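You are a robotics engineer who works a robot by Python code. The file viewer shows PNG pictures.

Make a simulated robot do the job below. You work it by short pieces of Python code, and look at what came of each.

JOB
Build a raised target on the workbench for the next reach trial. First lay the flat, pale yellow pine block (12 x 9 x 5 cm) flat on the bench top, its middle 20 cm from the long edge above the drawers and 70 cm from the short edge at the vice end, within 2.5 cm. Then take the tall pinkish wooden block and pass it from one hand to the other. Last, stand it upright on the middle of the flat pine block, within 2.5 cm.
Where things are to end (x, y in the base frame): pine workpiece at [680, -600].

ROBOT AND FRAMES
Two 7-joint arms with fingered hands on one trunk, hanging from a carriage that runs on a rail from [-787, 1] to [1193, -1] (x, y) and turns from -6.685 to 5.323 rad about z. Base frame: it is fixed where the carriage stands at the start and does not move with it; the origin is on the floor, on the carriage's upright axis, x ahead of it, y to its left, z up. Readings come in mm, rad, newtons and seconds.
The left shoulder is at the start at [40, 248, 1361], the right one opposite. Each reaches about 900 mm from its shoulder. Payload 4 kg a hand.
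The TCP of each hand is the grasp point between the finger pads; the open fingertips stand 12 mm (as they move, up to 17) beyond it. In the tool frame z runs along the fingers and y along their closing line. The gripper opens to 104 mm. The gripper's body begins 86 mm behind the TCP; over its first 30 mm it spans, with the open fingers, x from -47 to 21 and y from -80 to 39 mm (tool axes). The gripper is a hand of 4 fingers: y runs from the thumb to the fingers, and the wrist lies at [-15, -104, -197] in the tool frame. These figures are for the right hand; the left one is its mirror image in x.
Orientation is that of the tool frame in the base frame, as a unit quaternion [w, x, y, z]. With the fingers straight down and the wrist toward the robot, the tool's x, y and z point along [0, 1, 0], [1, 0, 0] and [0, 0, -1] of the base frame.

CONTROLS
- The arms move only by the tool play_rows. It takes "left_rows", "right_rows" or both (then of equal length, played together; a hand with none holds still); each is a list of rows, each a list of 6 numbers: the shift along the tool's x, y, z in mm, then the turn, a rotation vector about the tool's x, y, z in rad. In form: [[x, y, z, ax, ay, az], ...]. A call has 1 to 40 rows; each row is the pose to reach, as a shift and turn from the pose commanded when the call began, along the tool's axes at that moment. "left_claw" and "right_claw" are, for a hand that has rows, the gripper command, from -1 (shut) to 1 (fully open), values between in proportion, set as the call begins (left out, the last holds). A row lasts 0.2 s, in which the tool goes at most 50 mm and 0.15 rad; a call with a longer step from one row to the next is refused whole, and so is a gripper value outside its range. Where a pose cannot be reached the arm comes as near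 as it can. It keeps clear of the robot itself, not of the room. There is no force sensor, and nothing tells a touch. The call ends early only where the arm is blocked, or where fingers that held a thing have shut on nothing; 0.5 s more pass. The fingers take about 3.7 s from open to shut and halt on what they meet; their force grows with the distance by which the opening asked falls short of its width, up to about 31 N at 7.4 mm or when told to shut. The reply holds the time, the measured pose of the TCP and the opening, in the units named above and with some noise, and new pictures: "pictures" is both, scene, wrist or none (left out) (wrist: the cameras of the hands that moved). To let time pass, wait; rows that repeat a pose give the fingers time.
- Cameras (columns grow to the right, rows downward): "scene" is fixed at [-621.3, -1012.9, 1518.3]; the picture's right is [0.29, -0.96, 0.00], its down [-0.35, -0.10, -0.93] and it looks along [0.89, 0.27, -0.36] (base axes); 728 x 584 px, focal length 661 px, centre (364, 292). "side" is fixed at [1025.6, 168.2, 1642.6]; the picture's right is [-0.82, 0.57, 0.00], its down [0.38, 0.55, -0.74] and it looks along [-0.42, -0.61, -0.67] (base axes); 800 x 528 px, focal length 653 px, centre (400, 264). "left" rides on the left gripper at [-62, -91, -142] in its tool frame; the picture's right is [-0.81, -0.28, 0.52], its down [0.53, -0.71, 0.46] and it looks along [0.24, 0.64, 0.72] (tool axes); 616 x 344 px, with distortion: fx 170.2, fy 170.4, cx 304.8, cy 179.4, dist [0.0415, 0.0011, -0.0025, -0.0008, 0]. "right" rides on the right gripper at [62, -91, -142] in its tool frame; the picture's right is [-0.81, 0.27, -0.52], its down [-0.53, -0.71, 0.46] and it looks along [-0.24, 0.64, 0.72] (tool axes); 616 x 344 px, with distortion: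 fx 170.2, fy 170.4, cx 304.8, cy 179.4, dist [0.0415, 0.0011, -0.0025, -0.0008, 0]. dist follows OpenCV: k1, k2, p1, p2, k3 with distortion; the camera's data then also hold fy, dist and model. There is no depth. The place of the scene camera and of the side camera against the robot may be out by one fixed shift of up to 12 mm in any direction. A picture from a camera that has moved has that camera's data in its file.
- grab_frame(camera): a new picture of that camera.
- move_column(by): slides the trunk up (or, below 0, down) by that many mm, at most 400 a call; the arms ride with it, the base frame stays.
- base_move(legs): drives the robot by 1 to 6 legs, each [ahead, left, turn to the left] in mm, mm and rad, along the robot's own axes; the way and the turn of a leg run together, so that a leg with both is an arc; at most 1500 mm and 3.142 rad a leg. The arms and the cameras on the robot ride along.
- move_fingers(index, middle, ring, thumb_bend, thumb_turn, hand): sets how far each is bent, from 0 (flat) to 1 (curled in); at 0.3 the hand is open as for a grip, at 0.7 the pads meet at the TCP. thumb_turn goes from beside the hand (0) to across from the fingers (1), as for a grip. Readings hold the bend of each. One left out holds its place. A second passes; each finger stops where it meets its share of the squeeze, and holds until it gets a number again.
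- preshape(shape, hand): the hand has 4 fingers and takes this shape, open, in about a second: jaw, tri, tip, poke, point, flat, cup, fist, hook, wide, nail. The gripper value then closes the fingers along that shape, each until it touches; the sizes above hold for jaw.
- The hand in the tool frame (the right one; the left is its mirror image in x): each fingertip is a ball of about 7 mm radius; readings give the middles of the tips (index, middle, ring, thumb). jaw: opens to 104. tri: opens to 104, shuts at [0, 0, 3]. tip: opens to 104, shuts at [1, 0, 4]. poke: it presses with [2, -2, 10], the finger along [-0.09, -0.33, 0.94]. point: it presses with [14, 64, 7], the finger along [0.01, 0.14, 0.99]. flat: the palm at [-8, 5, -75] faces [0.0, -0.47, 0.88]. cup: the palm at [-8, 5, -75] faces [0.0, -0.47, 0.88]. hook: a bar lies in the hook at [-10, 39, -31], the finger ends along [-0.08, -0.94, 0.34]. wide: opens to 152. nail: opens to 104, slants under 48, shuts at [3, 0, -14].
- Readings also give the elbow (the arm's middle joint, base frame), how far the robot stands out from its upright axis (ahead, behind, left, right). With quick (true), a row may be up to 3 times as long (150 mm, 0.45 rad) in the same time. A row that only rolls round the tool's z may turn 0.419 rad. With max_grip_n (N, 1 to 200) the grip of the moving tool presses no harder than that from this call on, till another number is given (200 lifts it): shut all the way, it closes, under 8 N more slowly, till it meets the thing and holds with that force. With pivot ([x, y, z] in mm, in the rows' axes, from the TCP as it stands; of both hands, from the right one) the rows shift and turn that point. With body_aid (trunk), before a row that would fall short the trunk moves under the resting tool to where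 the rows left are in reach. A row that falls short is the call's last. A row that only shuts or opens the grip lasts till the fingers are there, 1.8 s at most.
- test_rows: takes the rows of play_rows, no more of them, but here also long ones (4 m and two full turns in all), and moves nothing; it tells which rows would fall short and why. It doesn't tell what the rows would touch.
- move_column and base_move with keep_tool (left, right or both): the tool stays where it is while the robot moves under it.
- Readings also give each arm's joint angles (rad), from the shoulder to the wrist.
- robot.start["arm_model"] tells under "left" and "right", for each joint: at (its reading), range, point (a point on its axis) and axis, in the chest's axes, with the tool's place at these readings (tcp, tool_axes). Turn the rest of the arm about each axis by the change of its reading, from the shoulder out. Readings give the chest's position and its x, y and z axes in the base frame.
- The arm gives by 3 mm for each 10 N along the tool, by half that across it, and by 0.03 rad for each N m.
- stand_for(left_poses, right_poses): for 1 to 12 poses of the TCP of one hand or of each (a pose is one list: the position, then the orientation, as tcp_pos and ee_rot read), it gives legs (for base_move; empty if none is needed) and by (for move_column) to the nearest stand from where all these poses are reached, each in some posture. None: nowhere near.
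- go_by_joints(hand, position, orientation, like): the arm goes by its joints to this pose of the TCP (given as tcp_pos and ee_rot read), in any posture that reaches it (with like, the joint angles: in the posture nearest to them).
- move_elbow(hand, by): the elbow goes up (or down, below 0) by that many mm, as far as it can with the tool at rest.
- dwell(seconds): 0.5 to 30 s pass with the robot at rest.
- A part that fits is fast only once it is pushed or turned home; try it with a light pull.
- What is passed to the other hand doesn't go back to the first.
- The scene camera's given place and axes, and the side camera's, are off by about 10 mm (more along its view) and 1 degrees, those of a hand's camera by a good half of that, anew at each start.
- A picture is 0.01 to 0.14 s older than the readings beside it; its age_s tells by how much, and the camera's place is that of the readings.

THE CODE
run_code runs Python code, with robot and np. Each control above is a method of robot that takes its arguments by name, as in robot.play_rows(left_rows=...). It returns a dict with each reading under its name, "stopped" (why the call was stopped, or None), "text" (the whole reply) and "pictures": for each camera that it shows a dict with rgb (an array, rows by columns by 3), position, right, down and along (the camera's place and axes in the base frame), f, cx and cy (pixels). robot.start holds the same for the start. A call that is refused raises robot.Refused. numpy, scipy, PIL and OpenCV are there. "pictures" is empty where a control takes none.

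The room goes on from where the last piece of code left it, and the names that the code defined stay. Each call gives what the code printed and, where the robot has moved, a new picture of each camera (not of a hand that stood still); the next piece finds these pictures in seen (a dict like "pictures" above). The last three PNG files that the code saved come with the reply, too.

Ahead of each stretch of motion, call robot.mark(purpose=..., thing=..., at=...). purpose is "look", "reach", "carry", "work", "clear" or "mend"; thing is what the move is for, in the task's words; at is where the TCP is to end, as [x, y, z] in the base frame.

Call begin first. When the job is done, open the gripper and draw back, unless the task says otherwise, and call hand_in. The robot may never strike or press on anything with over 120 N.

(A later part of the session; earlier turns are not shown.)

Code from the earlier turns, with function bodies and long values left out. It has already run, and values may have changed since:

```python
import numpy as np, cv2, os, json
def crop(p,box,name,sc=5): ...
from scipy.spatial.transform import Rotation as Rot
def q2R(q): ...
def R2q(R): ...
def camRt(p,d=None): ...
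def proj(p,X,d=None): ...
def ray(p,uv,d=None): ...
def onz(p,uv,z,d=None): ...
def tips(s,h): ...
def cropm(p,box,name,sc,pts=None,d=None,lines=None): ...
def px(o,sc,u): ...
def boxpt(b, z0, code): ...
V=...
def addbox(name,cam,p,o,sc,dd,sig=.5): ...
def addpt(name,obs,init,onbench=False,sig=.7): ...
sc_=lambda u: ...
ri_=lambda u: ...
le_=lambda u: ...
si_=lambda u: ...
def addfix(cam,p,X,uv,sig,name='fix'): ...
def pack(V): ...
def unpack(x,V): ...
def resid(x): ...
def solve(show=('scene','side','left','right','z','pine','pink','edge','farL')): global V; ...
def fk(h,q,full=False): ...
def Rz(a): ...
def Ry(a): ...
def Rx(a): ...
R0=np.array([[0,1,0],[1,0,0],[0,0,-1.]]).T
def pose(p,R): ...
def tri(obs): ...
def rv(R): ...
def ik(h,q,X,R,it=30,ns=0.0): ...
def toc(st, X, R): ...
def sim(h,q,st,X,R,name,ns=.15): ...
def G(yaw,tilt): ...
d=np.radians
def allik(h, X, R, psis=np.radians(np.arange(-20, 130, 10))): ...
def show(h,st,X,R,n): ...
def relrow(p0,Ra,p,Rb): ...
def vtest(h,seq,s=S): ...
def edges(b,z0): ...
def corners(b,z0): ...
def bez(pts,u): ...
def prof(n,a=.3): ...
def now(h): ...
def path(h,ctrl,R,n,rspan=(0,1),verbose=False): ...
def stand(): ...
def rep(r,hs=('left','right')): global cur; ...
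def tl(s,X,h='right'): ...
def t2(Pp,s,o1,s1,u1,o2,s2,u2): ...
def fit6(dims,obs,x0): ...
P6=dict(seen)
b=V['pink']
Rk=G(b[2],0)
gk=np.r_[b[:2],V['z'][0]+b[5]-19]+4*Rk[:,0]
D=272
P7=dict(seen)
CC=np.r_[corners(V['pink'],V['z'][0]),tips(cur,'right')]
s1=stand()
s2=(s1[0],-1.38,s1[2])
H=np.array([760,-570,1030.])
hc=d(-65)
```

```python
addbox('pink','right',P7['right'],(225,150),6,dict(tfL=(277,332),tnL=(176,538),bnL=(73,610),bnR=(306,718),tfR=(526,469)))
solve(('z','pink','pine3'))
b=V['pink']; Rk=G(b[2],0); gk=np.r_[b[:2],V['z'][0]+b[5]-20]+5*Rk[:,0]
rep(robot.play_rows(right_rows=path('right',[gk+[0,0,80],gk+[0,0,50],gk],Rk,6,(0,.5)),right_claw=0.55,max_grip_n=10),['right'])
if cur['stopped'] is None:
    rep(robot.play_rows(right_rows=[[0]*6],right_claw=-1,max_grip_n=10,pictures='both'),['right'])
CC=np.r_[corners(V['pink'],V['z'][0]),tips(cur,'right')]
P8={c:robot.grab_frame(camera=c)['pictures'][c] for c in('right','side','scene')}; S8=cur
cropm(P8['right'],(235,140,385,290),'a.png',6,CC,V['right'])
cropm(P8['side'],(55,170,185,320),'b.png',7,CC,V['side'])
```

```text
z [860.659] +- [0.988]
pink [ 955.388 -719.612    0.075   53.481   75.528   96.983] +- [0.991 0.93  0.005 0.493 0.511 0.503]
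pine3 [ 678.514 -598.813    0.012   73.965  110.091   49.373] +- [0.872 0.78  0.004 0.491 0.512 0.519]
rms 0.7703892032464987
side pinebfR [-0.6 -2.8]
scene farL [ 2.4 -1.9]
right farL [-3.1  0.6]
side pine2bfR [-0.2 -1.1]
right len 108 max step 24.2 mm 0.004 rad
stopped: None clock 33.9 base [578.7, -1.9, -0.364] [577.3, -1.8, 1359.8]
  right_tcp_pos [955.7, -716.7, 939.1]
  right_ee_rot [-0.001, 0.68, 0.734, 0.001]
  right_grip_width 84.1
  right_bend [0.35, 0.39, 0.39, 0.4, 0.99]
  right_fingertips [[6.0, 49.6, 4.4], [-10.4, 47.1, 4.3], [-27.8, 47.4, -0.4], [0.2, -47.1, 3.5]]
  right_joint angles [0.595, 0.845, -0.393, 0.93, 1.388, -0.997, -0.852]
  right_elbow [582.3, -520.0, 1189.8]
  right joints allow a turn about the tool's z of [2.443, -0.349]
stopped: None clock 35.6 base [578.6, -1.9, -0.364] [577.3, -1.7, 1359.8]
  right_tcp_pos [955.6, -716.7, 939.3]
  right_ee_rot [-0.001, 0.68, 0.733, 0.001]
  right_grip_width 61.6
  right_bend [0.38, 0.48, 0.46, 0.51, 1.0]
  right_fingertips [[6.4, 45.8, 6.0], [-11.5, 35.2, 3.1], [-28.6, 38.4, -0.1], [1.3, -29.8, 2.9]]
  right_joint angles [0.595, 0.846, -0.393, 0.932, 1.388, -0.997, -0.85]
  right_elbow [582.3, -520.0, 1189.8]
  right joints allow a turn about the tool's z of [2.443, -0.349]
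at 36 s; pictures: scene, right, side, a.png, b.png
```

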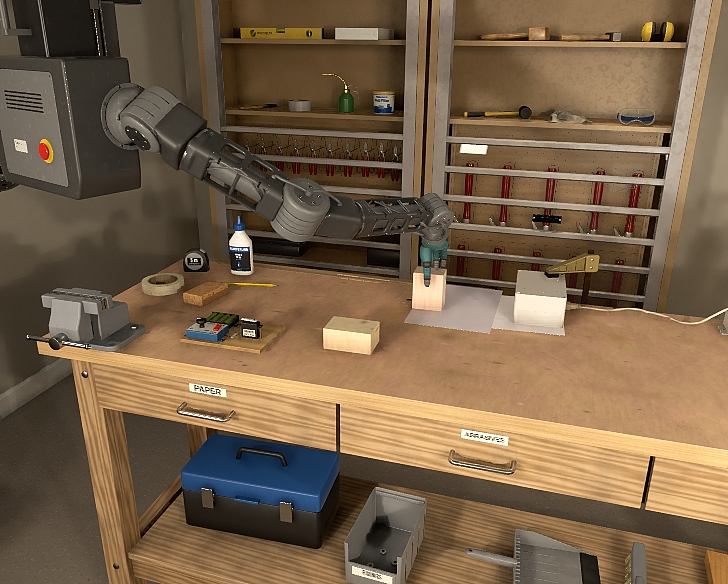

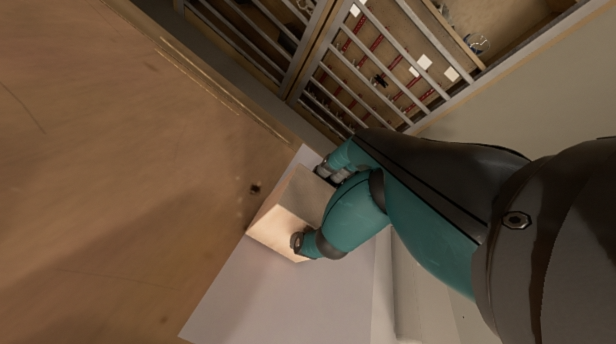

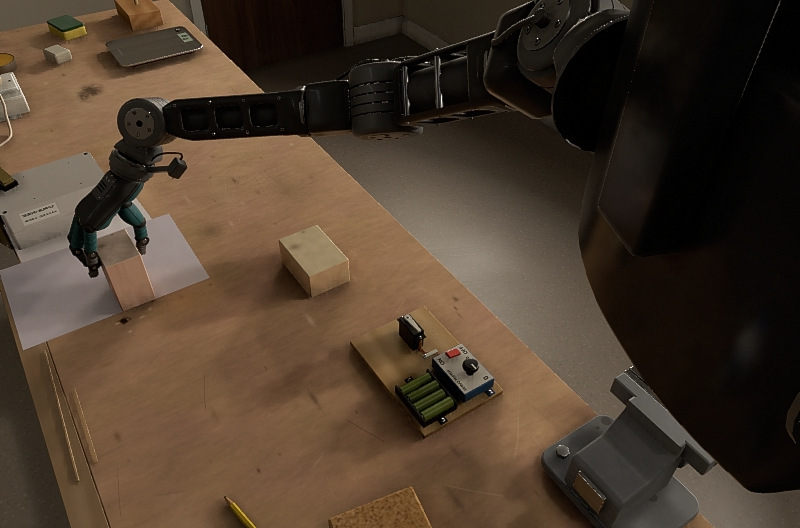

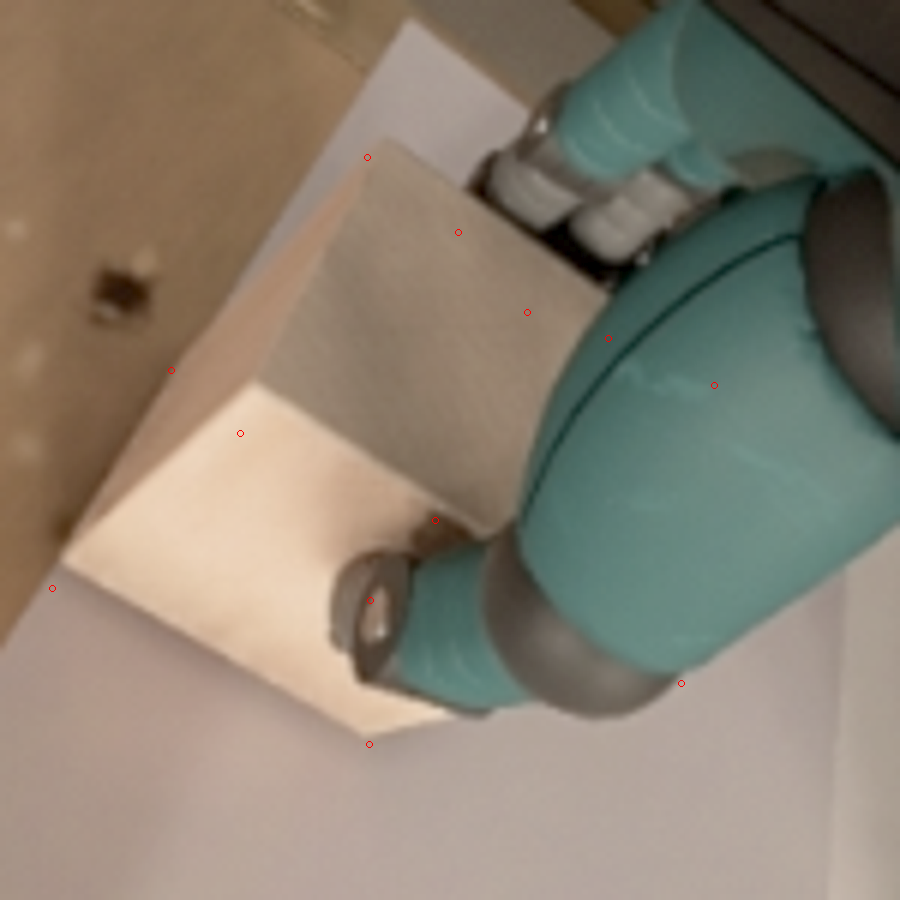

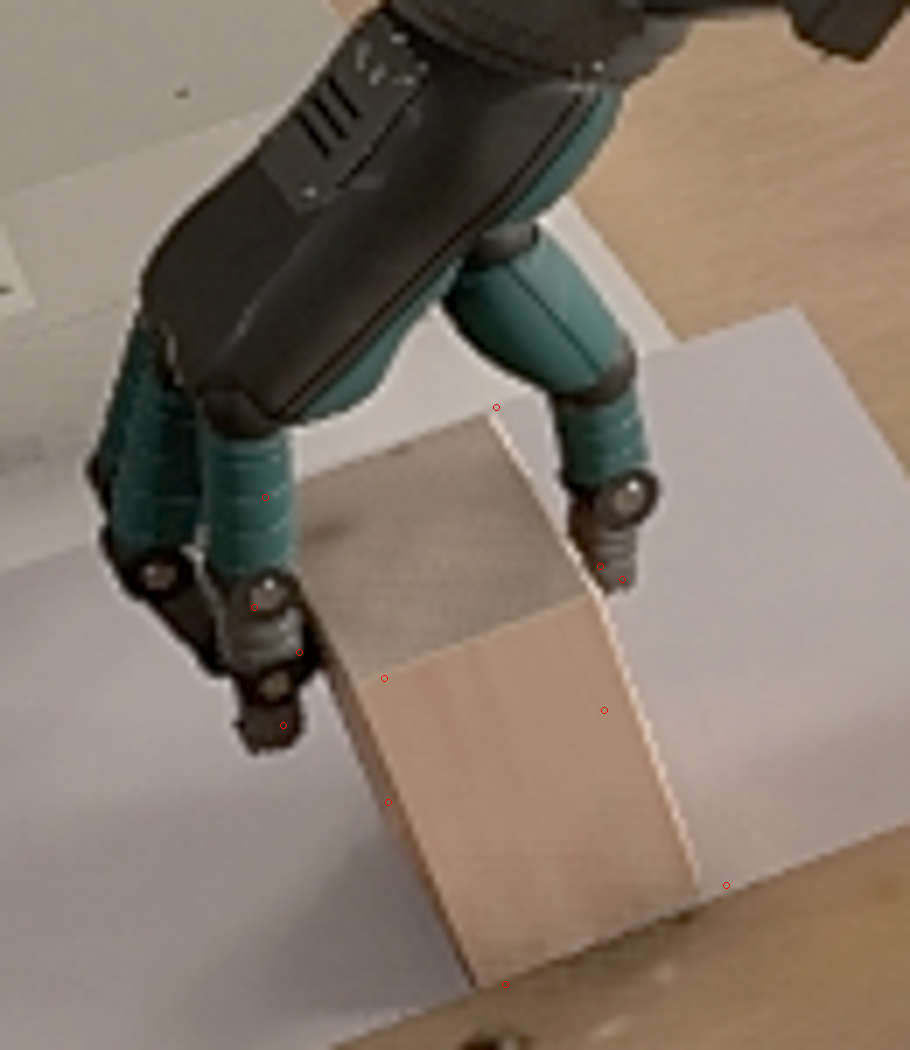

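```python
rep(robot.play_rows(right_rows=[[0]*6]*3,right_claw=-1,max_grip_n=16),['right'])
CC=np.r_[corners(V['pink'],V['z'][0]),tips(cur,'right')]
P9={c:robot.grab_frame(camera=c)['pictures'][c] for c in('right','side','scene')}; S9=cur
cropm(P9['right'],(235,140,385,290),'a.png',6,CC,V['right'])
cropm(P9['side'],(55,170,185,320),'b.png',7,CC,V['side'])
```

```text
stopped: None clock 36.4 base [578.7, -1.9, -0.364] [577.4, -1.8, 1359.8]
  right_tcp_pos [955.8, -716.8, 939.2]
  right_ee_rot [0.0, 0.68, 0.733, 0.002]
  right_grip_width 58.0
  right_bend [0.44, 0.48, 0.48, 0.53, 1.0]
  right_fingertips [[5.3, 39.1, 6.7], [-11.5, 35.2, 3.1], [-27.7, 35.7, 0.2], [1.4, -28.1, 3.4]]
  right_joint angles [0.593, 0.846, -0.393, 0.932, 1.388, -0.995, -0.852]
  right_elbow [582.3, -520.0, 1189.8]
  right joints allow a turn about the tool's z of [2.443, -0.349]
at 36 s; pictures: scene, right, side, a.png, b.png
```

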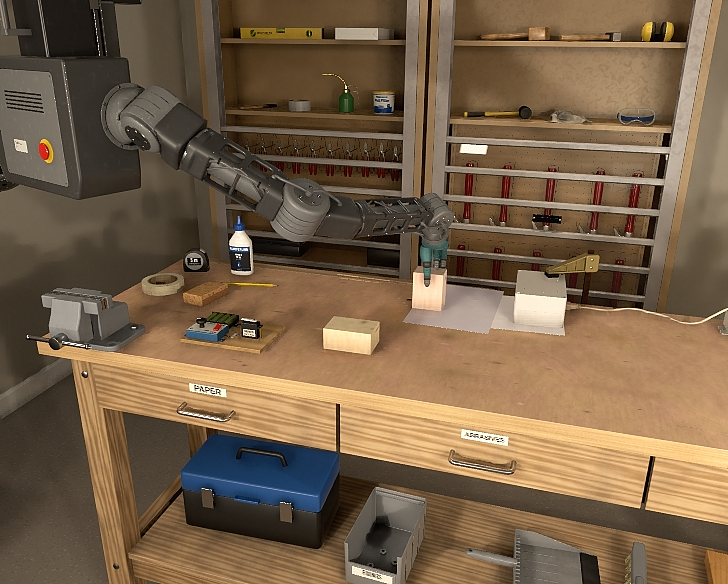

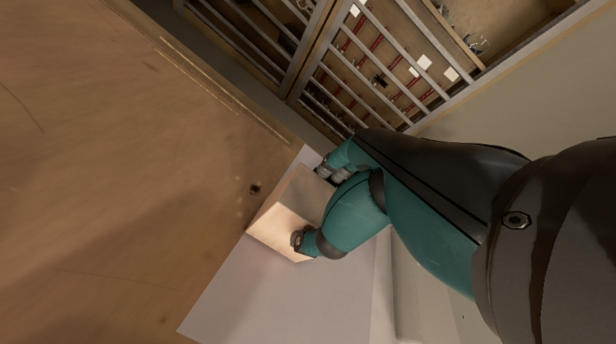

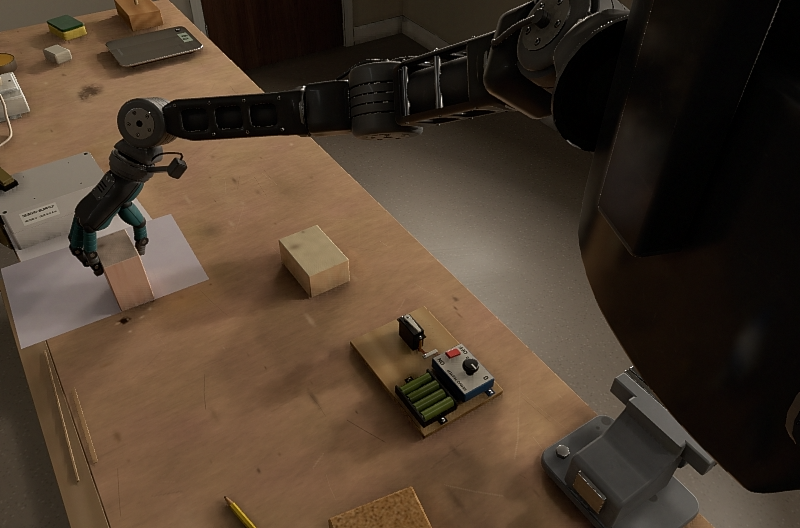

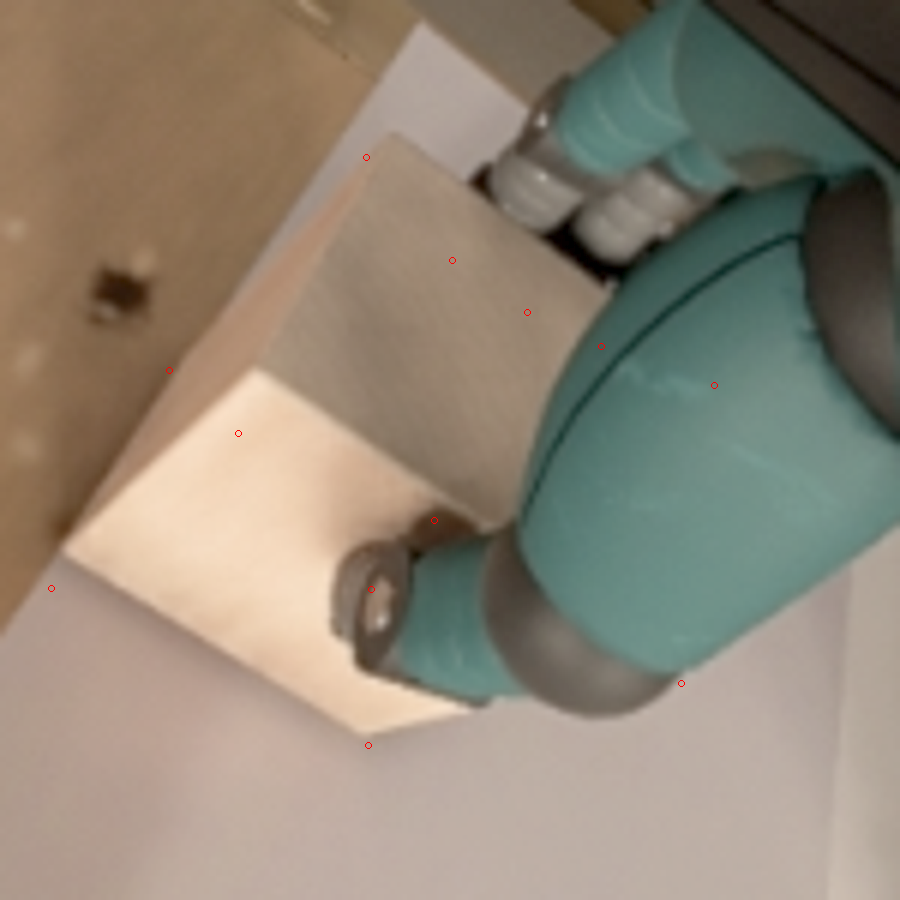

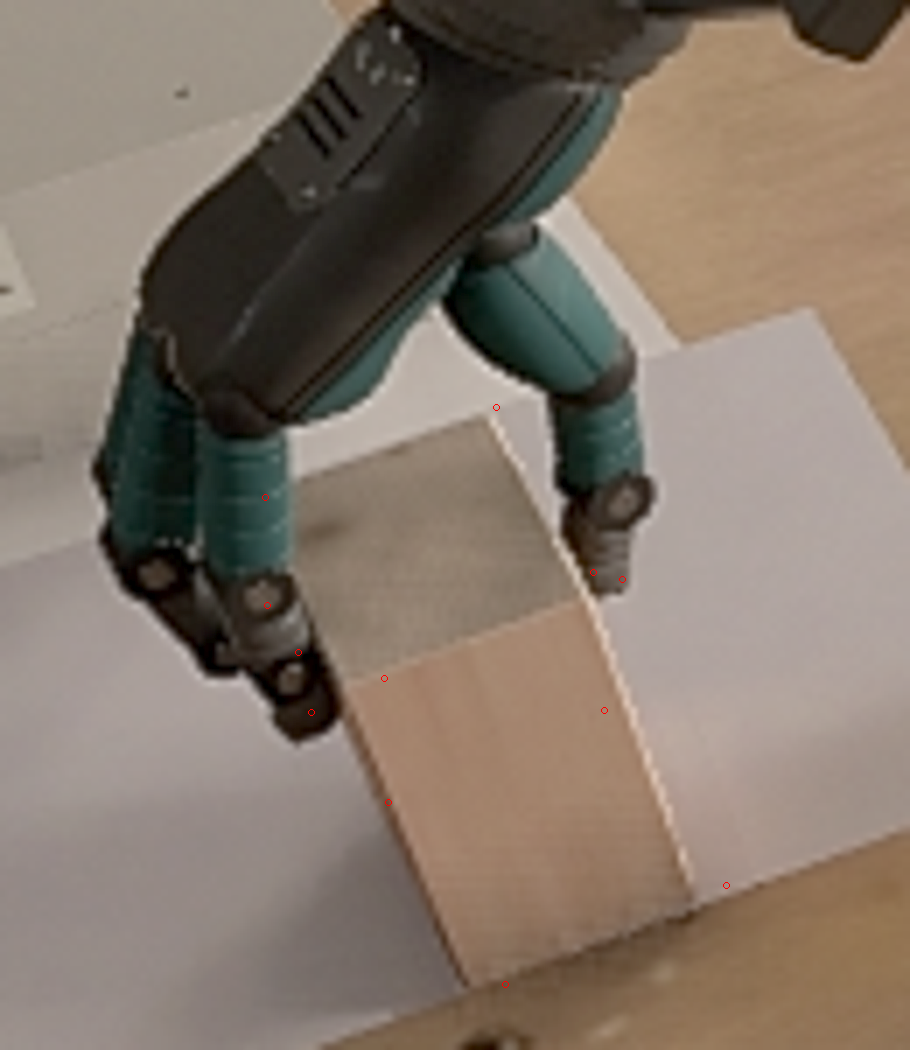

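```python
dims=V['pink'][3:]
x=fit6(dims,[('right',P9['right'],(235,140),6,dict(tfL=(392,130),tnL=(259,369),bnL=(62,553),bnR=(362,736))),('side',P9['side'],(55,170),7,dict(tnR=(490,414),tnL=(590,598),tfL=(347,685),bfL=(469,989),bnL=(696,902)))],[958,-719,909,0,0,.0])
p0,Ra=now('right'); kin_c=tl(cur,x[:3]); kin_R=Ra.T@Rot.from_euler('xyz',x[3:]).as_matrix(); print(kin_c)
LOC=np.array([[(-.5 if b_=='n' else .5)*dims[0],(.5 if c=='L' else -.5)*dims[1],(.5 if a=='t' else -.5)*dims[2]] for a in'tb' for b_ in'nf' for c in'LR'])
robot.mark(purpose='carry',thing='tall pinkish block',at=[770,-570,1050])
rep(robot.play_rows(right_rows=path('right',[p0+[0,0,20],p0+[-5,4,28]],Ra,5)),['right'])
p1,R1=now('right'); CC=np.r_[p1+(kin_c+LOC@kin_R.T)@R1.T,tips(cur,'right')]
PA={c:robot.grab_frame(camera=c)['pictures'][c] for c in('right','side','scene')}; SA=cur
cropm(PA['right'],(235,140,385,290),'a.png',6,CC,V['right'])
cropm(PA['side'],(50,160,180,310),'b.png',7,CC,V['side'])
```

```text
centre [ 960.1 -719.4  909.9] rpy deg [-0.1  0.8 -0.3] rms px 0.40
[-3.   4.  29.3]
right len 29 max step 7.8 mm 0.000 rad
stopped: None clock 37.8 base [578.6, -1.9, -0.364] [577.3, -1.7, 1359.8]
  right_tcp_pos [951.5, -711.3, 966.1]
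  right_ee_rot [-0.001, 0.68, 0.733, 0.001]
  right_grip_width 57.6
  right_bend [0.44, 0.48, 0.49, 0.53, 1.0]
  right_fingertips [[6.3, 37.6, 5.9], [-10.5, 34.9, 4.7], [-28.1, 35.0, 1.6], [1.3, -28.7, 2.7]]
  right_joint angles [0.564, 0.899, -0.377, 1.04, 1.386, -1.025, -0.771]
  right_elbow [566.1, -525.1, 1195.0]
  right joints allow a turn about the tool's z of [2.618, -0.524]
at 38 s; pictures: scene, right, side, a.png, b.png
```

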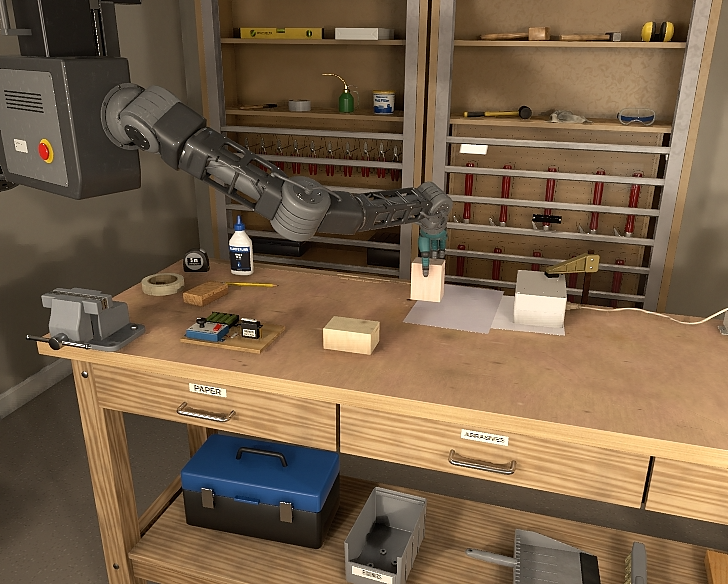

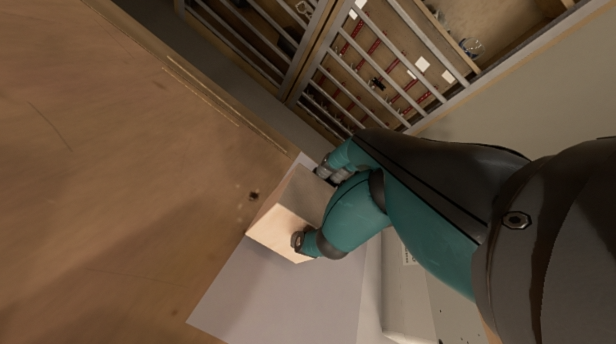

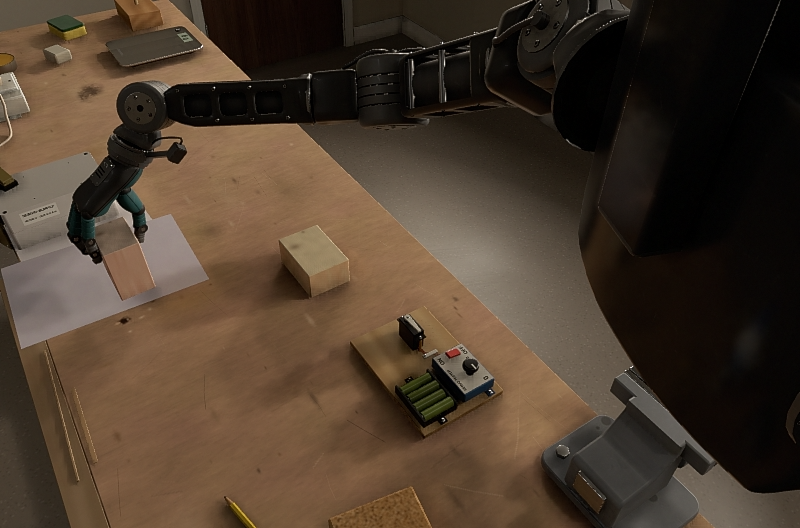

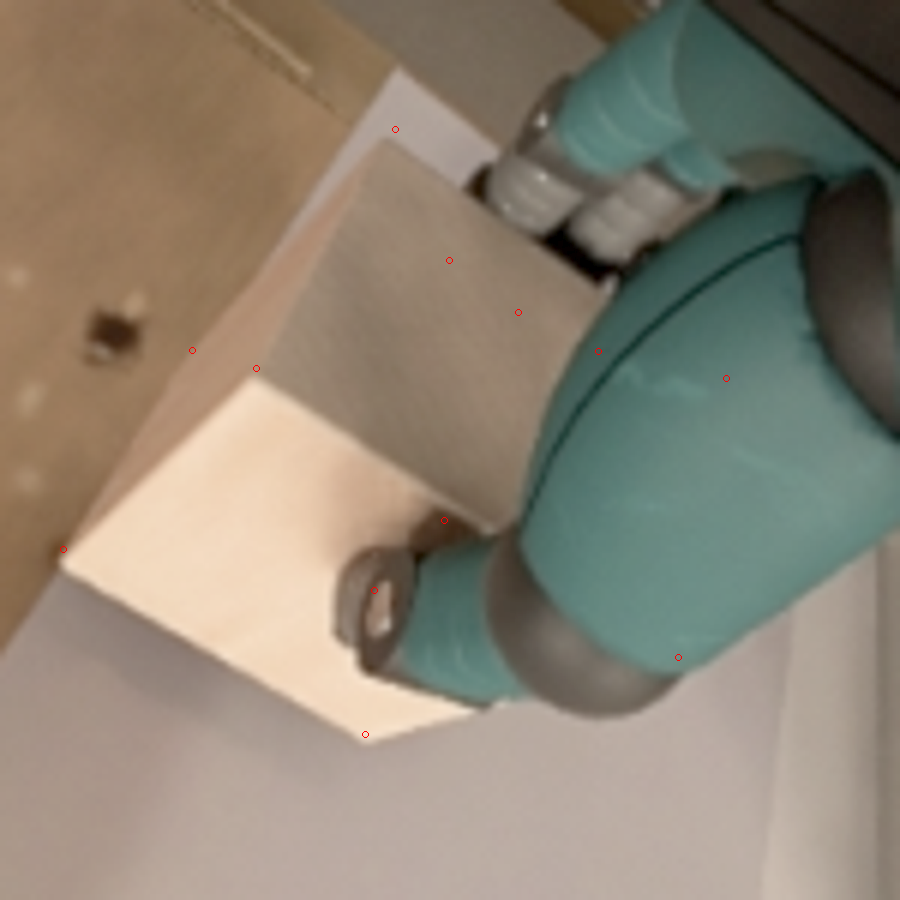

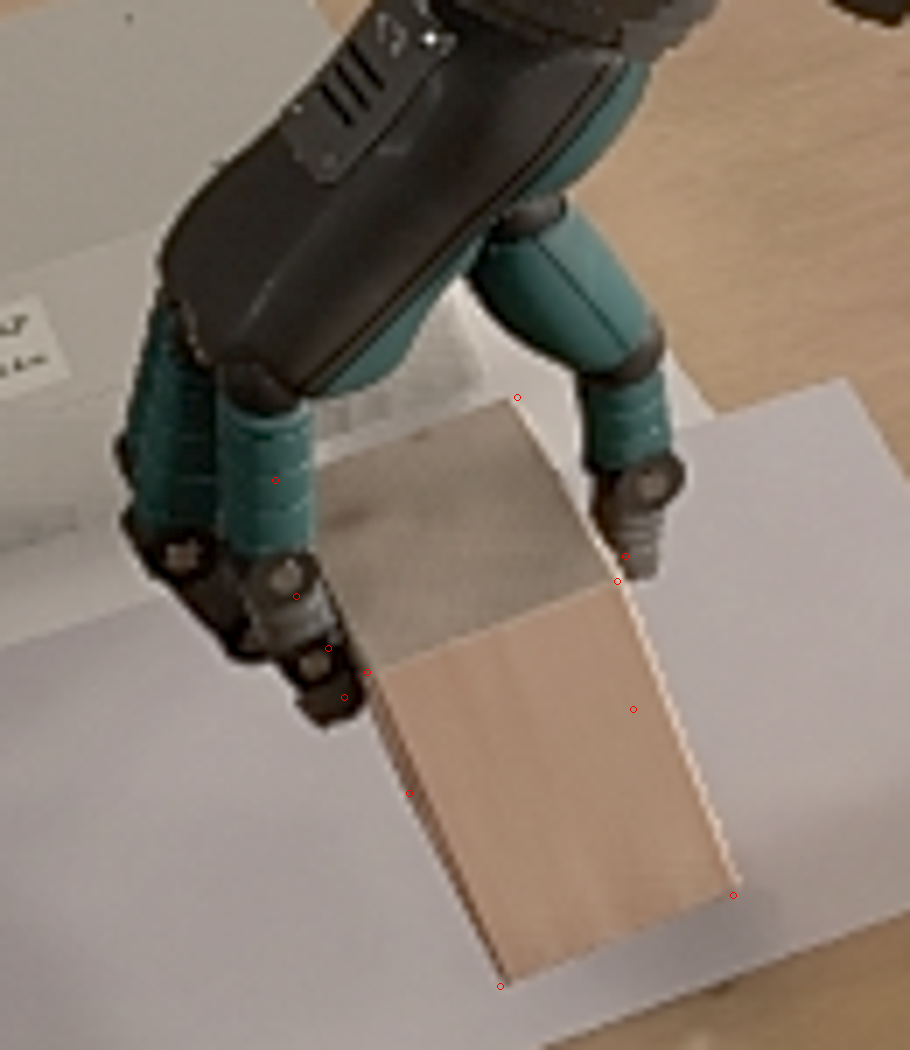

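```python
def segd(p,a,b):
    t=np.clip((p-a)@(b-a)/((b-a)@(b-a)),0,1); return np.linalg.norm(p-a-t*(b-a))
glue=V['glue']; vice=np.array([560,-30,975.])
def clear(h,st,X,R,n):
    o=[]
    for ps,m,q in allik(h,*toc(st,X,R),np.radians([0,20,40,60,80])):
        if q[5]>0: continue
        pts=fk(h,q,True)[2]@Rz(st[1]).T+[st[0],0,st[2]]
        dg=min(segd(glue,pts[1],pts[3]),segd(glue,pts[3],pts[5])); dv=min(segd(vice,pts[1],pts[3]),segd(vice,pts[3],pts[5]))
        o.append('%d: g%d v%d m%.2f j6 %.2f'%(round(ps),dg,dv,m,q[5]))
    print('  ',n,' | '.join(o))
for s2,H,hc in [((577,-1.38,1360),[790,-560,990],-65),((577,-1.38,1360),[760,-580,1030],-65),((500,-1.3,1360),[760,-560,1010],-60),((450,-1.2,1360),[750,-540,1000],-55),((450,-1.25,1360),[720,-560,1020],-60)]:
    print(s2,H,hc); H=np.array(H,float); GL=G(d(hc),d(70)); s=Rz(d(hc))[:,1]; L=H+14*s+[0,0,-6]
    clear('left',s2,L-90*GL[:,2],GL,'pre ');clear('left',s2,L,GL,'hand');clear('left',s2,[692,-599,952],G(d(-90),d(70)),'set ');clear('left',s2,[770,-599,1000],G(d(-90),d(70)),'back')
    clear('right',s2,H+[0,0,29],G(d(hc+4),0),'R s2');clear('right',s1,H+[0,0,29],G(d(hc+4),0),'R s1')
```

```text
(577, -1.38, 1360) [790, -560, 990] -65
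   pre  0: g119 v294 m0.41 j6 -1.03 | 20: g80 v369 m0.68 j6 -0.79 | 40: g54 v430 m0.80 j6 -0.54 | 60: g69 v463 m0.80 j6 -0.29 | 80: g107 v470 m-0.12 j6 -0.08
   hand 0: g163 v287 m0.41 j6 -0.80 | 20: g116 v362 m0.66 j6 -0.58 | 40: g74 v422 m0.91 j6 -0.35 | 60: g70 v457 m0.91 j6 -0.11 | 80: g108 v470 m0.41 j6 -0.13
   set  0: g195 v325 m0.37 j6 -0.99 | 20: g151 v369 m0.54 j6 -0.83 | 40: g122 v408 m0.70 j6 -0.67 | 60: g124 v438 m0.46 j6 -0.53 | 80: g156 v456 m-0.12 j6 -0.46
   back 0: g169 v350 m0.43 j6 -1.17 | 20: g125 v392 m0.62 j6 -0.99 | 40: g101 v429 m0.80 j6 -0.82 | 60: g116 v455 m0.60 j6 -0.66 | 80: g158 v468 m0.09 j6 -0.55
   R s2 0: g486 v257 m0.08 j6 -1.33 | 20: g491 v314 m0.26 j6 -1.35 | 40: g491 v370 m0.41 j6 -1.31 | 60: g491 v412 m0.50 j6 -1.23 | 80: g491 v436 m0.54 j6 -1.11
   R s1 0: g472 v227 m0.22 j6 -1.57 | 20: g491 v315 m0.22 j6 -1.58 | 40: g491 v394 m0.22 j6 -1.54 | 60: g491 v437 m0.22 j6 -1.45 | 80: g491 v442 m0.22 j6 -1.33
(577, -1.38, 1360) [760, -580, 1030] -65
   pre  0: g142 v295 m0.42 j6 -1.00 | 20: g98 v374 m0.69 j6 -0.77 | 40: g73 v435 m0.73 j6 -0.53 | 60: g95 v466 m0.73 j6 -0.28 | 80: g139 v470 m0.73 j6 -0.04
   hand 0: g180 v287 m0.40 j6 -0.79 | 20: g125 v365 m0.67 j6 -0.58 | 40: g83 v425 m0.85 j6 -0.37 | 60: g91 v460 m0.85 j6 -0.18 | 80: g140 v470 m-0.07 j6 -0.18
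   set  0: g195 v325 m0.37 j6 -0.99 | 20: g151 v369 m0.54 j6 -0.83 | 40: g122 v408 m0.70 j6 -0.67 | 60: g124 v438 m0.46 j6 -0.53 | 80: g156 v456 m-0.12 j6 -0.46
   back 0: g169 v350 m0.43 j6 -1.17 | 20: g125 v392 m0.62 j6 -0.99 | 40: g101 v429 m0.80 j6 -0.82 | 60: g116 v455 m0.60 j6 -0.66 | 80: g158 v468 m0.09 j6 -0.55
   R s2 0: g524 v273 m0.10 j6 -1.43 | 20: g538 v331 m0.30 j6 -1.43 | 40: g539 v386 m0.47 j6 -1.38 | 60: g539 v424 m0.58 j6 -1.28 | 80: g539 v443 m0.63 j6 -1.14
   R s1 0: g493 v246 m0.16 j6 -1.69 | 20: g535 v324 m0.16 j6 -1.68 | 40: g539 v398 m0.16 j6 -1.61 | 60: g539 v438 m0.16 j6 -1.48 | 80: g539 v442 m0.16 j6 -1.32
(500, -1.3, 1360) [760, -560, 1010] -60
   pre  0: g165 v229 m0.43 j6 -1.03 | 20: g135 v305 m0.69 j6 -0.79 | 40: g109 v371 m0.81 j6 -0.55 | 60: g101 v414 m0.81 j6 -0.30 | 80: g119 v432 m0.23 j6 -0.06
   hand 0: g217 v220 m0.41 j6 -0.81 | 20: g177 v295 m0.67 j6 -0.59 | 40: g138 v360 m0.91 j6 -0.37 | 60: g117 v405 m0.91 j6 -0.14 | 80: g132 v427 m0.19 j6 -0.11
   set  0: g243 v302 m0.39 j6 -1.11 | 20: g213 v328 m0.53 j6 -0.98 | 40: g191 v357 m0.66 j6 -0.85 | 60: g183 v382 m0.44 j6 -0.75 | 80: g193 v401 m-0.02 j6 -0.68
   back 0: g215 v333 m0.47 j6 -1.26 | 20: g187 v356 m0.62 j6 -1.13 | 40: g168 v381 m0.75 j6 -0.99 | 60: g167 v402 m0.52 j6 -0.88 | 80: g182 v418 m0.10 j6 -0.80
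   R s2 0: g525 v298 m0.06 j6 -1.35 | 20: g526 v356 m0.24 j6 -1.35 | 40: g526 v412 m0.39 j6 -1.31 | 60: g526 v453 m0.49 j6 -1.22 | 80: g526 v476 m0.53 j6 -1.10
   R s1 0: g493 v224 m0.14 j6 -1.62 | 20: g525 v310 m0.14 j6 -1.60 | 40: g526 v391 m0.14 j6 -1.52 | 60: g526 v436 m0.14 j6 -1.41 | 80: g526 v442 m0.14 j6 -1.26
(450, -1.2, 1360) [750, -540, 1000] -55
   pre  0: g177 v184 m0.42 j6 -0.99 | 20: g160 v260 m0.69 j6 -0.76 | 40: g140 v332 m0.84 j6 -0.52 | 60: g127 v381 m0.84 j6 -0.27 | 80: g129 v409 m-0.10 j6 -0.05
   hand 0: g240 v176 m0.40 j6 -0.77 | 20: g212 v248 m0.66 j6 -0.56 | 40: g180 v317 m0.89 j6 -0.34 | 60: g155 v368 m0.96 j6 -0.12 | 80: g152 v399 m0.28 j6 -0.13
   set  0: g283 v337 m0.23 j6 -1.15 | 20: g280 v340 m0.23 j6 -1.10 | 40: g278 v343 m0.23 j6 -1.06 | 60: g277 v346 m0.23 j6 -1.03 | 80: g278 v349 m-0.02 j6 -1.01
   back 
   R s2 0: g525 v313 m0.09 j6 -1.33 | 20: g525 v374 m0.27 j6 -1.34 | 40: g525 v432 m0.42 j6 -1.30 | 60: g525 v474 m0.53 j6 -1.21 | 80: g525 v499 m0.57 j6 -1.09
   R s1 0: g499 v205 m0.09 j6 -1.59 | 20: g525 v296 m0.09 j6 -1.54 | 40: g525 v384 m0.09 j6 -1.46 | 60: g525 v434 m0.09 j6 -1.34 | 80: g525 v442 m0.09 j6 -1.19
(450, -1.25, 1360) [720, -560, 1020] -60
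   pre  0: g202 v191 m0.43 j6 -1.04 | 20: g176 v264 m0.70 j6 -0.81 | 40: g150 v333 m0.85 j6 -0.57 | 60: g138 v383 m0.85 j6 -0.32 | 80: g147 v409 m0.38 j6 -0.10
   hand 0: g258 v179 m0.41 j6 -0.83 | 20: g222 v251 m0.66 j6 -0.62 | 40: g184 v320 m0.90 j6 -0.40 | 60: g159 v370 m0.95 j6 -0.17 | 80: g164 v400 m0.25 j6 -0.07
   set  0: g272 v308 m0.41 j6 -1.17 | 20: g258 v319 m0.50 j6 -1.08 | 40: g246 v334 m0.51 j6 -0.99 | 60: g241 v349 m0.40 j6 -0.93 | 80: g243 v363 m0.00 j6 -0.88
   back 0: g248 v343 m0.47 j6 -1.30 | 20: g236 v351 m0.47 j6 -1.22 | 40: g229 v362 m0.47 j6 -1.14 | 60: g227 v373 m0.47 j6 -1.07 | 80: g231 v382 m0.09 j6 -1.03
   R s2 0: g557 v322 m0.08 j6 -1.38 | 20: g557 v383 m0.27 j6 -1.39 | 40: g557 v443 m0.42 j6 -1.35 | 60: g557 v484 m0.53 j6 -1.26 | 80: g557 v507 m0.57 j6 -1.13
   R s1 0: g509 v213 m0.06 j6 -1.66 | 20: g554 v297 m0.06 j6 -1.61 | 40: g557 v382 m0.06 j6 -1.51 | 60: g557 v433 m0.06 j6 -1.38 | 80: g557 v442 m0.04 j6 -1.22
at 38 s; pictures: none, as the robot has not moved
```

```python
for s2,H,hc in [((470,-1.28,1360),[700,-580,1020],-65),((460,-1.3,1360),[690,-590,1015],-70)]:
    print(s2,H,hc,toc(s2,H,R0)[0].round()); H=np.array(H,float); GL=G(d(hc),d(70)); s=Rz(d(hc))[:,1]; L=H+14*s+[0,0,-6]
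    clear('left',s2,L-90*GL[:,2],GL,'pre ');clear('left',s2,L,GL,'hand');clear('left',s2,[692,-599,952],G(d(-90),d(70)),'set ');clear('left',s2,[770,-590,1000],G(d(-90),d(70)),'back')
    clear('right',s2,H+[0,0,29],G(d(hc+4),0),'R s2');clear('right',s1,H+[0,0,29],G(d(hc+4),0),'R s1')
    Rr=G(d(hc+4),0)
    print(vtest('right',[(s1,H+[0,0,29],Rr)]+[(np.array(s1)+(np.array(s2)-s1)*t,H+[0,0,29],Rr) for t in(.25,.5,.75,1)]+[(s2,H+[0,0,90],Rr),(s2,H+[-200,60,130],Rr)],cur)['text'].split('\n')[0])
    print(vtest('left',[(s2,L-90*GL[:,2],GL),(s2,L,GL),(s2,[692,-599,952],G(d(-90),d(70))),(s2,[770,-590,1000],G(d(-90),d(70)))],cur)['text'].split('\n')[0])
```

```text
(470, -1.28, 1360) [700, -580, 1020] -65 [ 622.   54. -340.]
   pre  0: g210 v215 m0.44 j6 -1.04 | 20: g175 v284 m0.69 j6 -0.82 | 40: g143 v348 m0.91 j6 -0.58 | 60: g131 v394 m0.91 j6 -0.34 | 80: g149 v417 m0.31 j6 -0.13
   hand 0: g259 v201 m0.40 j6 -0.84 | 20: g215 v269 m0.64 j6 -0.63 | 40: g172 v334 m0.87 j6 -0.41 | 60: g150 v381 m1.01 j6 -0.18 | 80: g164 v409 m0.84 j6 -0.05
   set  0: g260 v300 m0.41 j6 -1.15 | 20: g237 v319 m0.53 j6 -1.04 | 40: g219 v341 m0.64 j6 -0.93 | 60: g212 v363 m0.42 j6 -0.84 | 80: g217 v380 m-0.00 j6 -0.78
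   back 0: g227 v323 m0.49 j6 -1.31 | 20: g203 v342 m0.63 j6 -1.18 | 40: g187 v364 m0.74 j6 -1.06 | 60: g183 v384 m0.52 j6 -0.95 | 80: g194 v400 m0.11 j6 -0.88
   R s2 0: g573 v318 m0.11 j6 -1.40 | 20: g575 v381 m0.30 j6 -1.41 | 40: g575 v440 m0.46 j6 -1.37 | 60: g575 v479 m0.58 j6 -1.28 | 80: g575 v499 m0.63 j6 -1.16
   R s1 0: g514 v219 m0.09 j6 -1.66 | 20: g567 v296 m0.09 j6 -1.61 | 40: g575 v380 m0.09 j6 -1.52 | 60: g575 v432 m0.09 j6 -1.39 | 80: g575 v442 m0.02 j6 -1.22
every row is in reach
every row is in reach
(460, -1.3, 1360) [690, -590, 1015] -70 [ 630.   64. -345.]
   pre  0: g217 v227 m0.46 j6 -1.11 | 20: g180 v286 m0.70 j6 -0.90 | 40: g148 v343 m0.94 j6 -0.67 | 60: g137 v386 m0.88 j6 -0.45 | 80: g155 v410 m0.21 j6 -0.29
   hand 0: g264 v208 m0.41 j6 -0.92 | 20: g221 v268 m0.64 j6 -0.71 | 40: g179 v328 m0.86 j6 -0.50 | 60: g158 v373 m0.92 j6 -0.28 | 80: g171 v401 m-0.18 j6 -0.14
   set  0: g264 v295 m0.43 j6 -1.17 | 20: g241 v314 m0.56 j6 -1.05 | 40: g222 v337 m0.67 j6 -0.94 | 60: g214 v358 m0.43 j6 -0.85 | 80: g218 v377 m0.01 j6 -0.79
   back 0: g231 v319 m0.52 j6 -1.33 | 20: g208 v337 m0.65 j6 -1.20 | 40: g191 v359 m0.75 j6 -1.08 | 60: g187 v380 m0.52 j6 -0.97 | 80: g196 v395 m0.12 j6 -0.90
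   R s2 0: g577 v326 m0.08 j6 -1.38 | 20: g578 v385 m0.27 j6 -1.40 | 40: g578 v442 m0.42 j6 -1.37 | 60: g578 v481 m0.52 j6 -1.29 | 80: g578 v503 m0.57 j6 -1.17
   R s1 0: g514 v218 m0.10 j6 -1.64 | 20: g569 v295 m0.10 j6 -1.61 | 40: g578 v378 m0.10 j6 -1.53 | 60: g578 v431 m0.10 j6 -1.41 | 80: g578 v442 m0.02 j6 -1.25
every row is in reach
every row is in reach
at 38 s; pictures: scene, side
```

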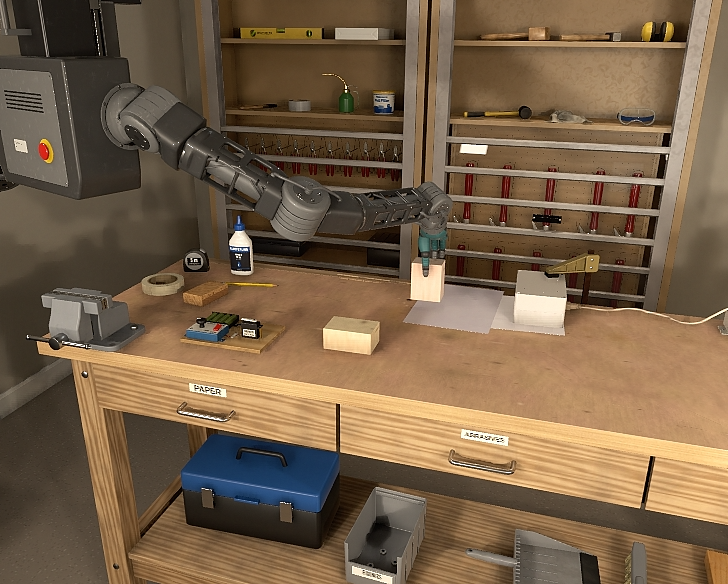

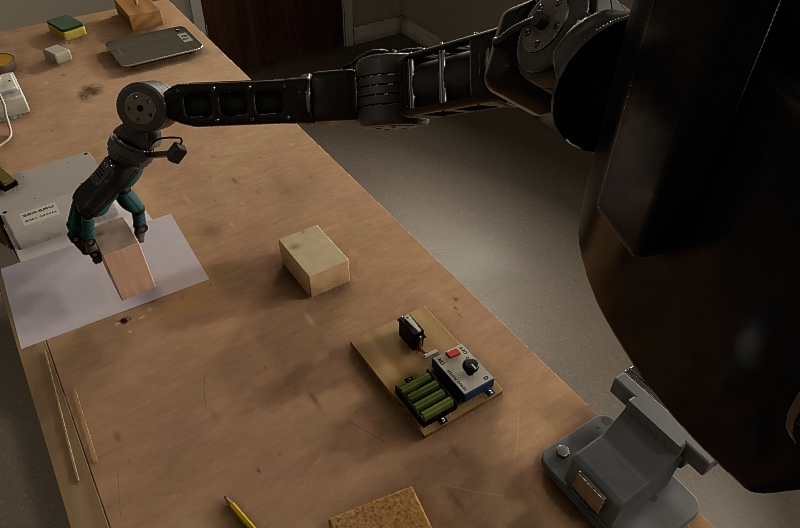

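```python
Hr=np.array([680,-592,1055.]); Rr=G(d(-64),0)
robot.mark(purpose='carry',thing='tall pinkish block',at=Hr.tolist())
p0,Ra=now('right')
rep(robot.play_rows(right_rows=path('right',[p0+[-50,25,80],Hr+[110,-45,0],Hr],Rr,16,(0.05,1))),['right'])
if cur['stopped'] is None and cur['right_grip_width']>52:
    robot.mark(purpose='reach',thing='tall pinkish block (left hand comes round to take it)',at=[693,-590,1019])
    th=-1.28-cur['robot x, y, heading'][2]
    leg=(Rz(-cur['robot x, y, heading'][2]-th/2)@[460-cur['chest position'][0],0,0])*(th/2)/np.sin(th/2)
    rep(robot.base_move(legs=[[float(leg[0]),float(leg[1]),float(th)]],keep_tool='right'))
```

```text
right len 322 max step 26.9 mm 0.105 rad
stopped: None clock 41.5 base [578.7, -1.9, -0.364] [577.6, -2.3, 1359.9]
  right_tcp_pos [681.0, -591.3, 1054.8]
  right_ee_rot [0.003, 0.974, 0.226, 0.0]
  right_grip_width 57.6
  right_bend [0.44, 0.48, 0.49, 0.53, 1.0]
  right_fingertips [[6.3, 37.6, 5.9], [-10.5, 34.9, 4.7], [-28.1, 35.0, 1.6], [0.1, -29.8, 2.5]]
  right_joint angles [0.442, 2.138, -1.15, 2.429, 0.52, -0.78, 1.909]
  right_elbow [373.4, -499.6, 1504.1]
  right joints allow a turn about the tool's z of [1.745, -6.283]
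stopped: None clock 49.3 base [457.6, -0.8, -1.264] [459.8, -0.8, 1360.3]
  left_tcp_pos [802.9, -427.3, 1187.5]
  left_ee_rot [0.139, 0.796, 0.196, -0.556]
  left_grip_width 103.9
  left_bend [0.3, 0.3, 0.3, 0.3, 0.97]
  left_fingertips [[-6.1, 57.6, 3.0], [10.9, 59.2, 4.7], [27.7, 59.8, 0.2], [0.2, -59.1, 2.2]]
  left_joint angles [-0.059, 0.955, -0.033, 2.161, 1.374, -0.567, 0.97]
  left_elbow [967.5, 97.2, 1170.0]
  right_tcp_pos [690.7, -587.0, 1055.3]
  right_ee_rot [0.0, 0.973, 0.231, -0.001]
  right_grip_width 57.7
  right_bend [0.44, 0.49, 0.49, 0.53, 1.0]
  right_fingertips [[6.3, 37.6, 5.9], [-12.0, 35.3, 4.5], [-26.8, 34.3, -0.3], [0.1, -29.8, 2.5]]
  right_joint angles [0.981, 0.134, -1.054, 1.363, 0.419, -1.354, 0.827]
  right_elbow [302.8, -383.6, 1193.2]
at 49 s; pictures: scene, right, left, side
```

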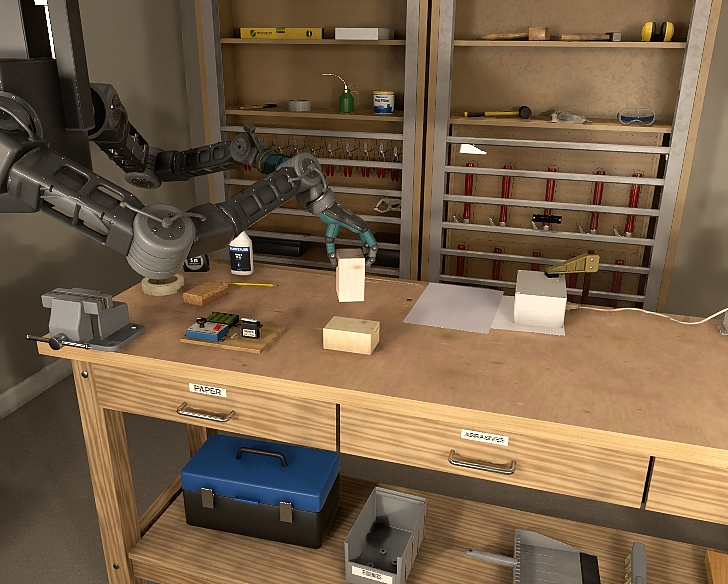

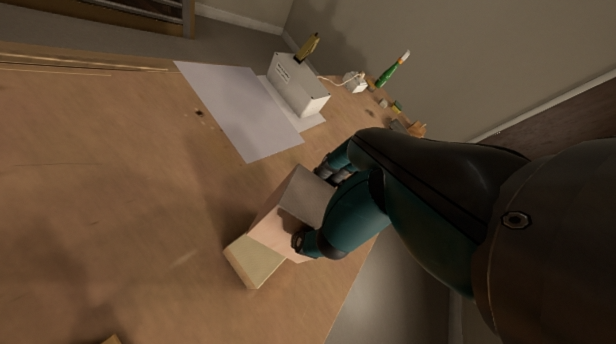

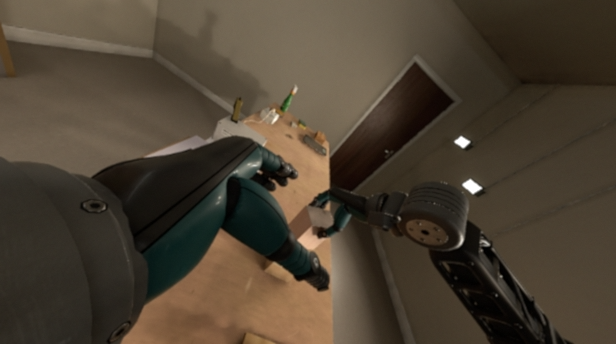

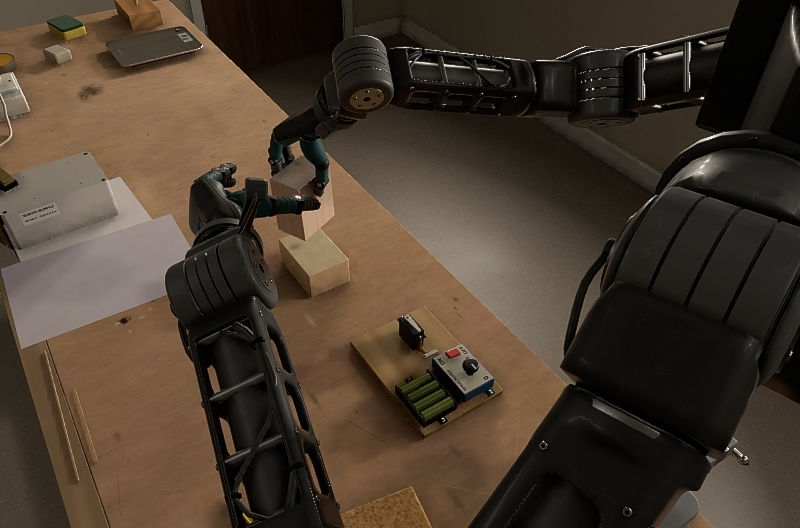

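```python
PB=dict(seen); SB=cur
p1,R1=now('right'); CC=np.r_[p1+(kin_c+LOC@kin_R.T)@R1.T,tips(cur,'right'),tips(cur,'left'),corners(V['pine3'],V['z'][0])]
cropm(PB['right'],(215,140,365,300),'a.png',6,CC,V['right'])
cropm(PB['side'],(200,120,360,300),'b.png',6,CC,V['side'])
cropm(PB['scene'],(305,215,395,315),'c.png',10,CC,V['scene'])
```

```text
at 49 s; pictures: a.png, b.png, c.png
```

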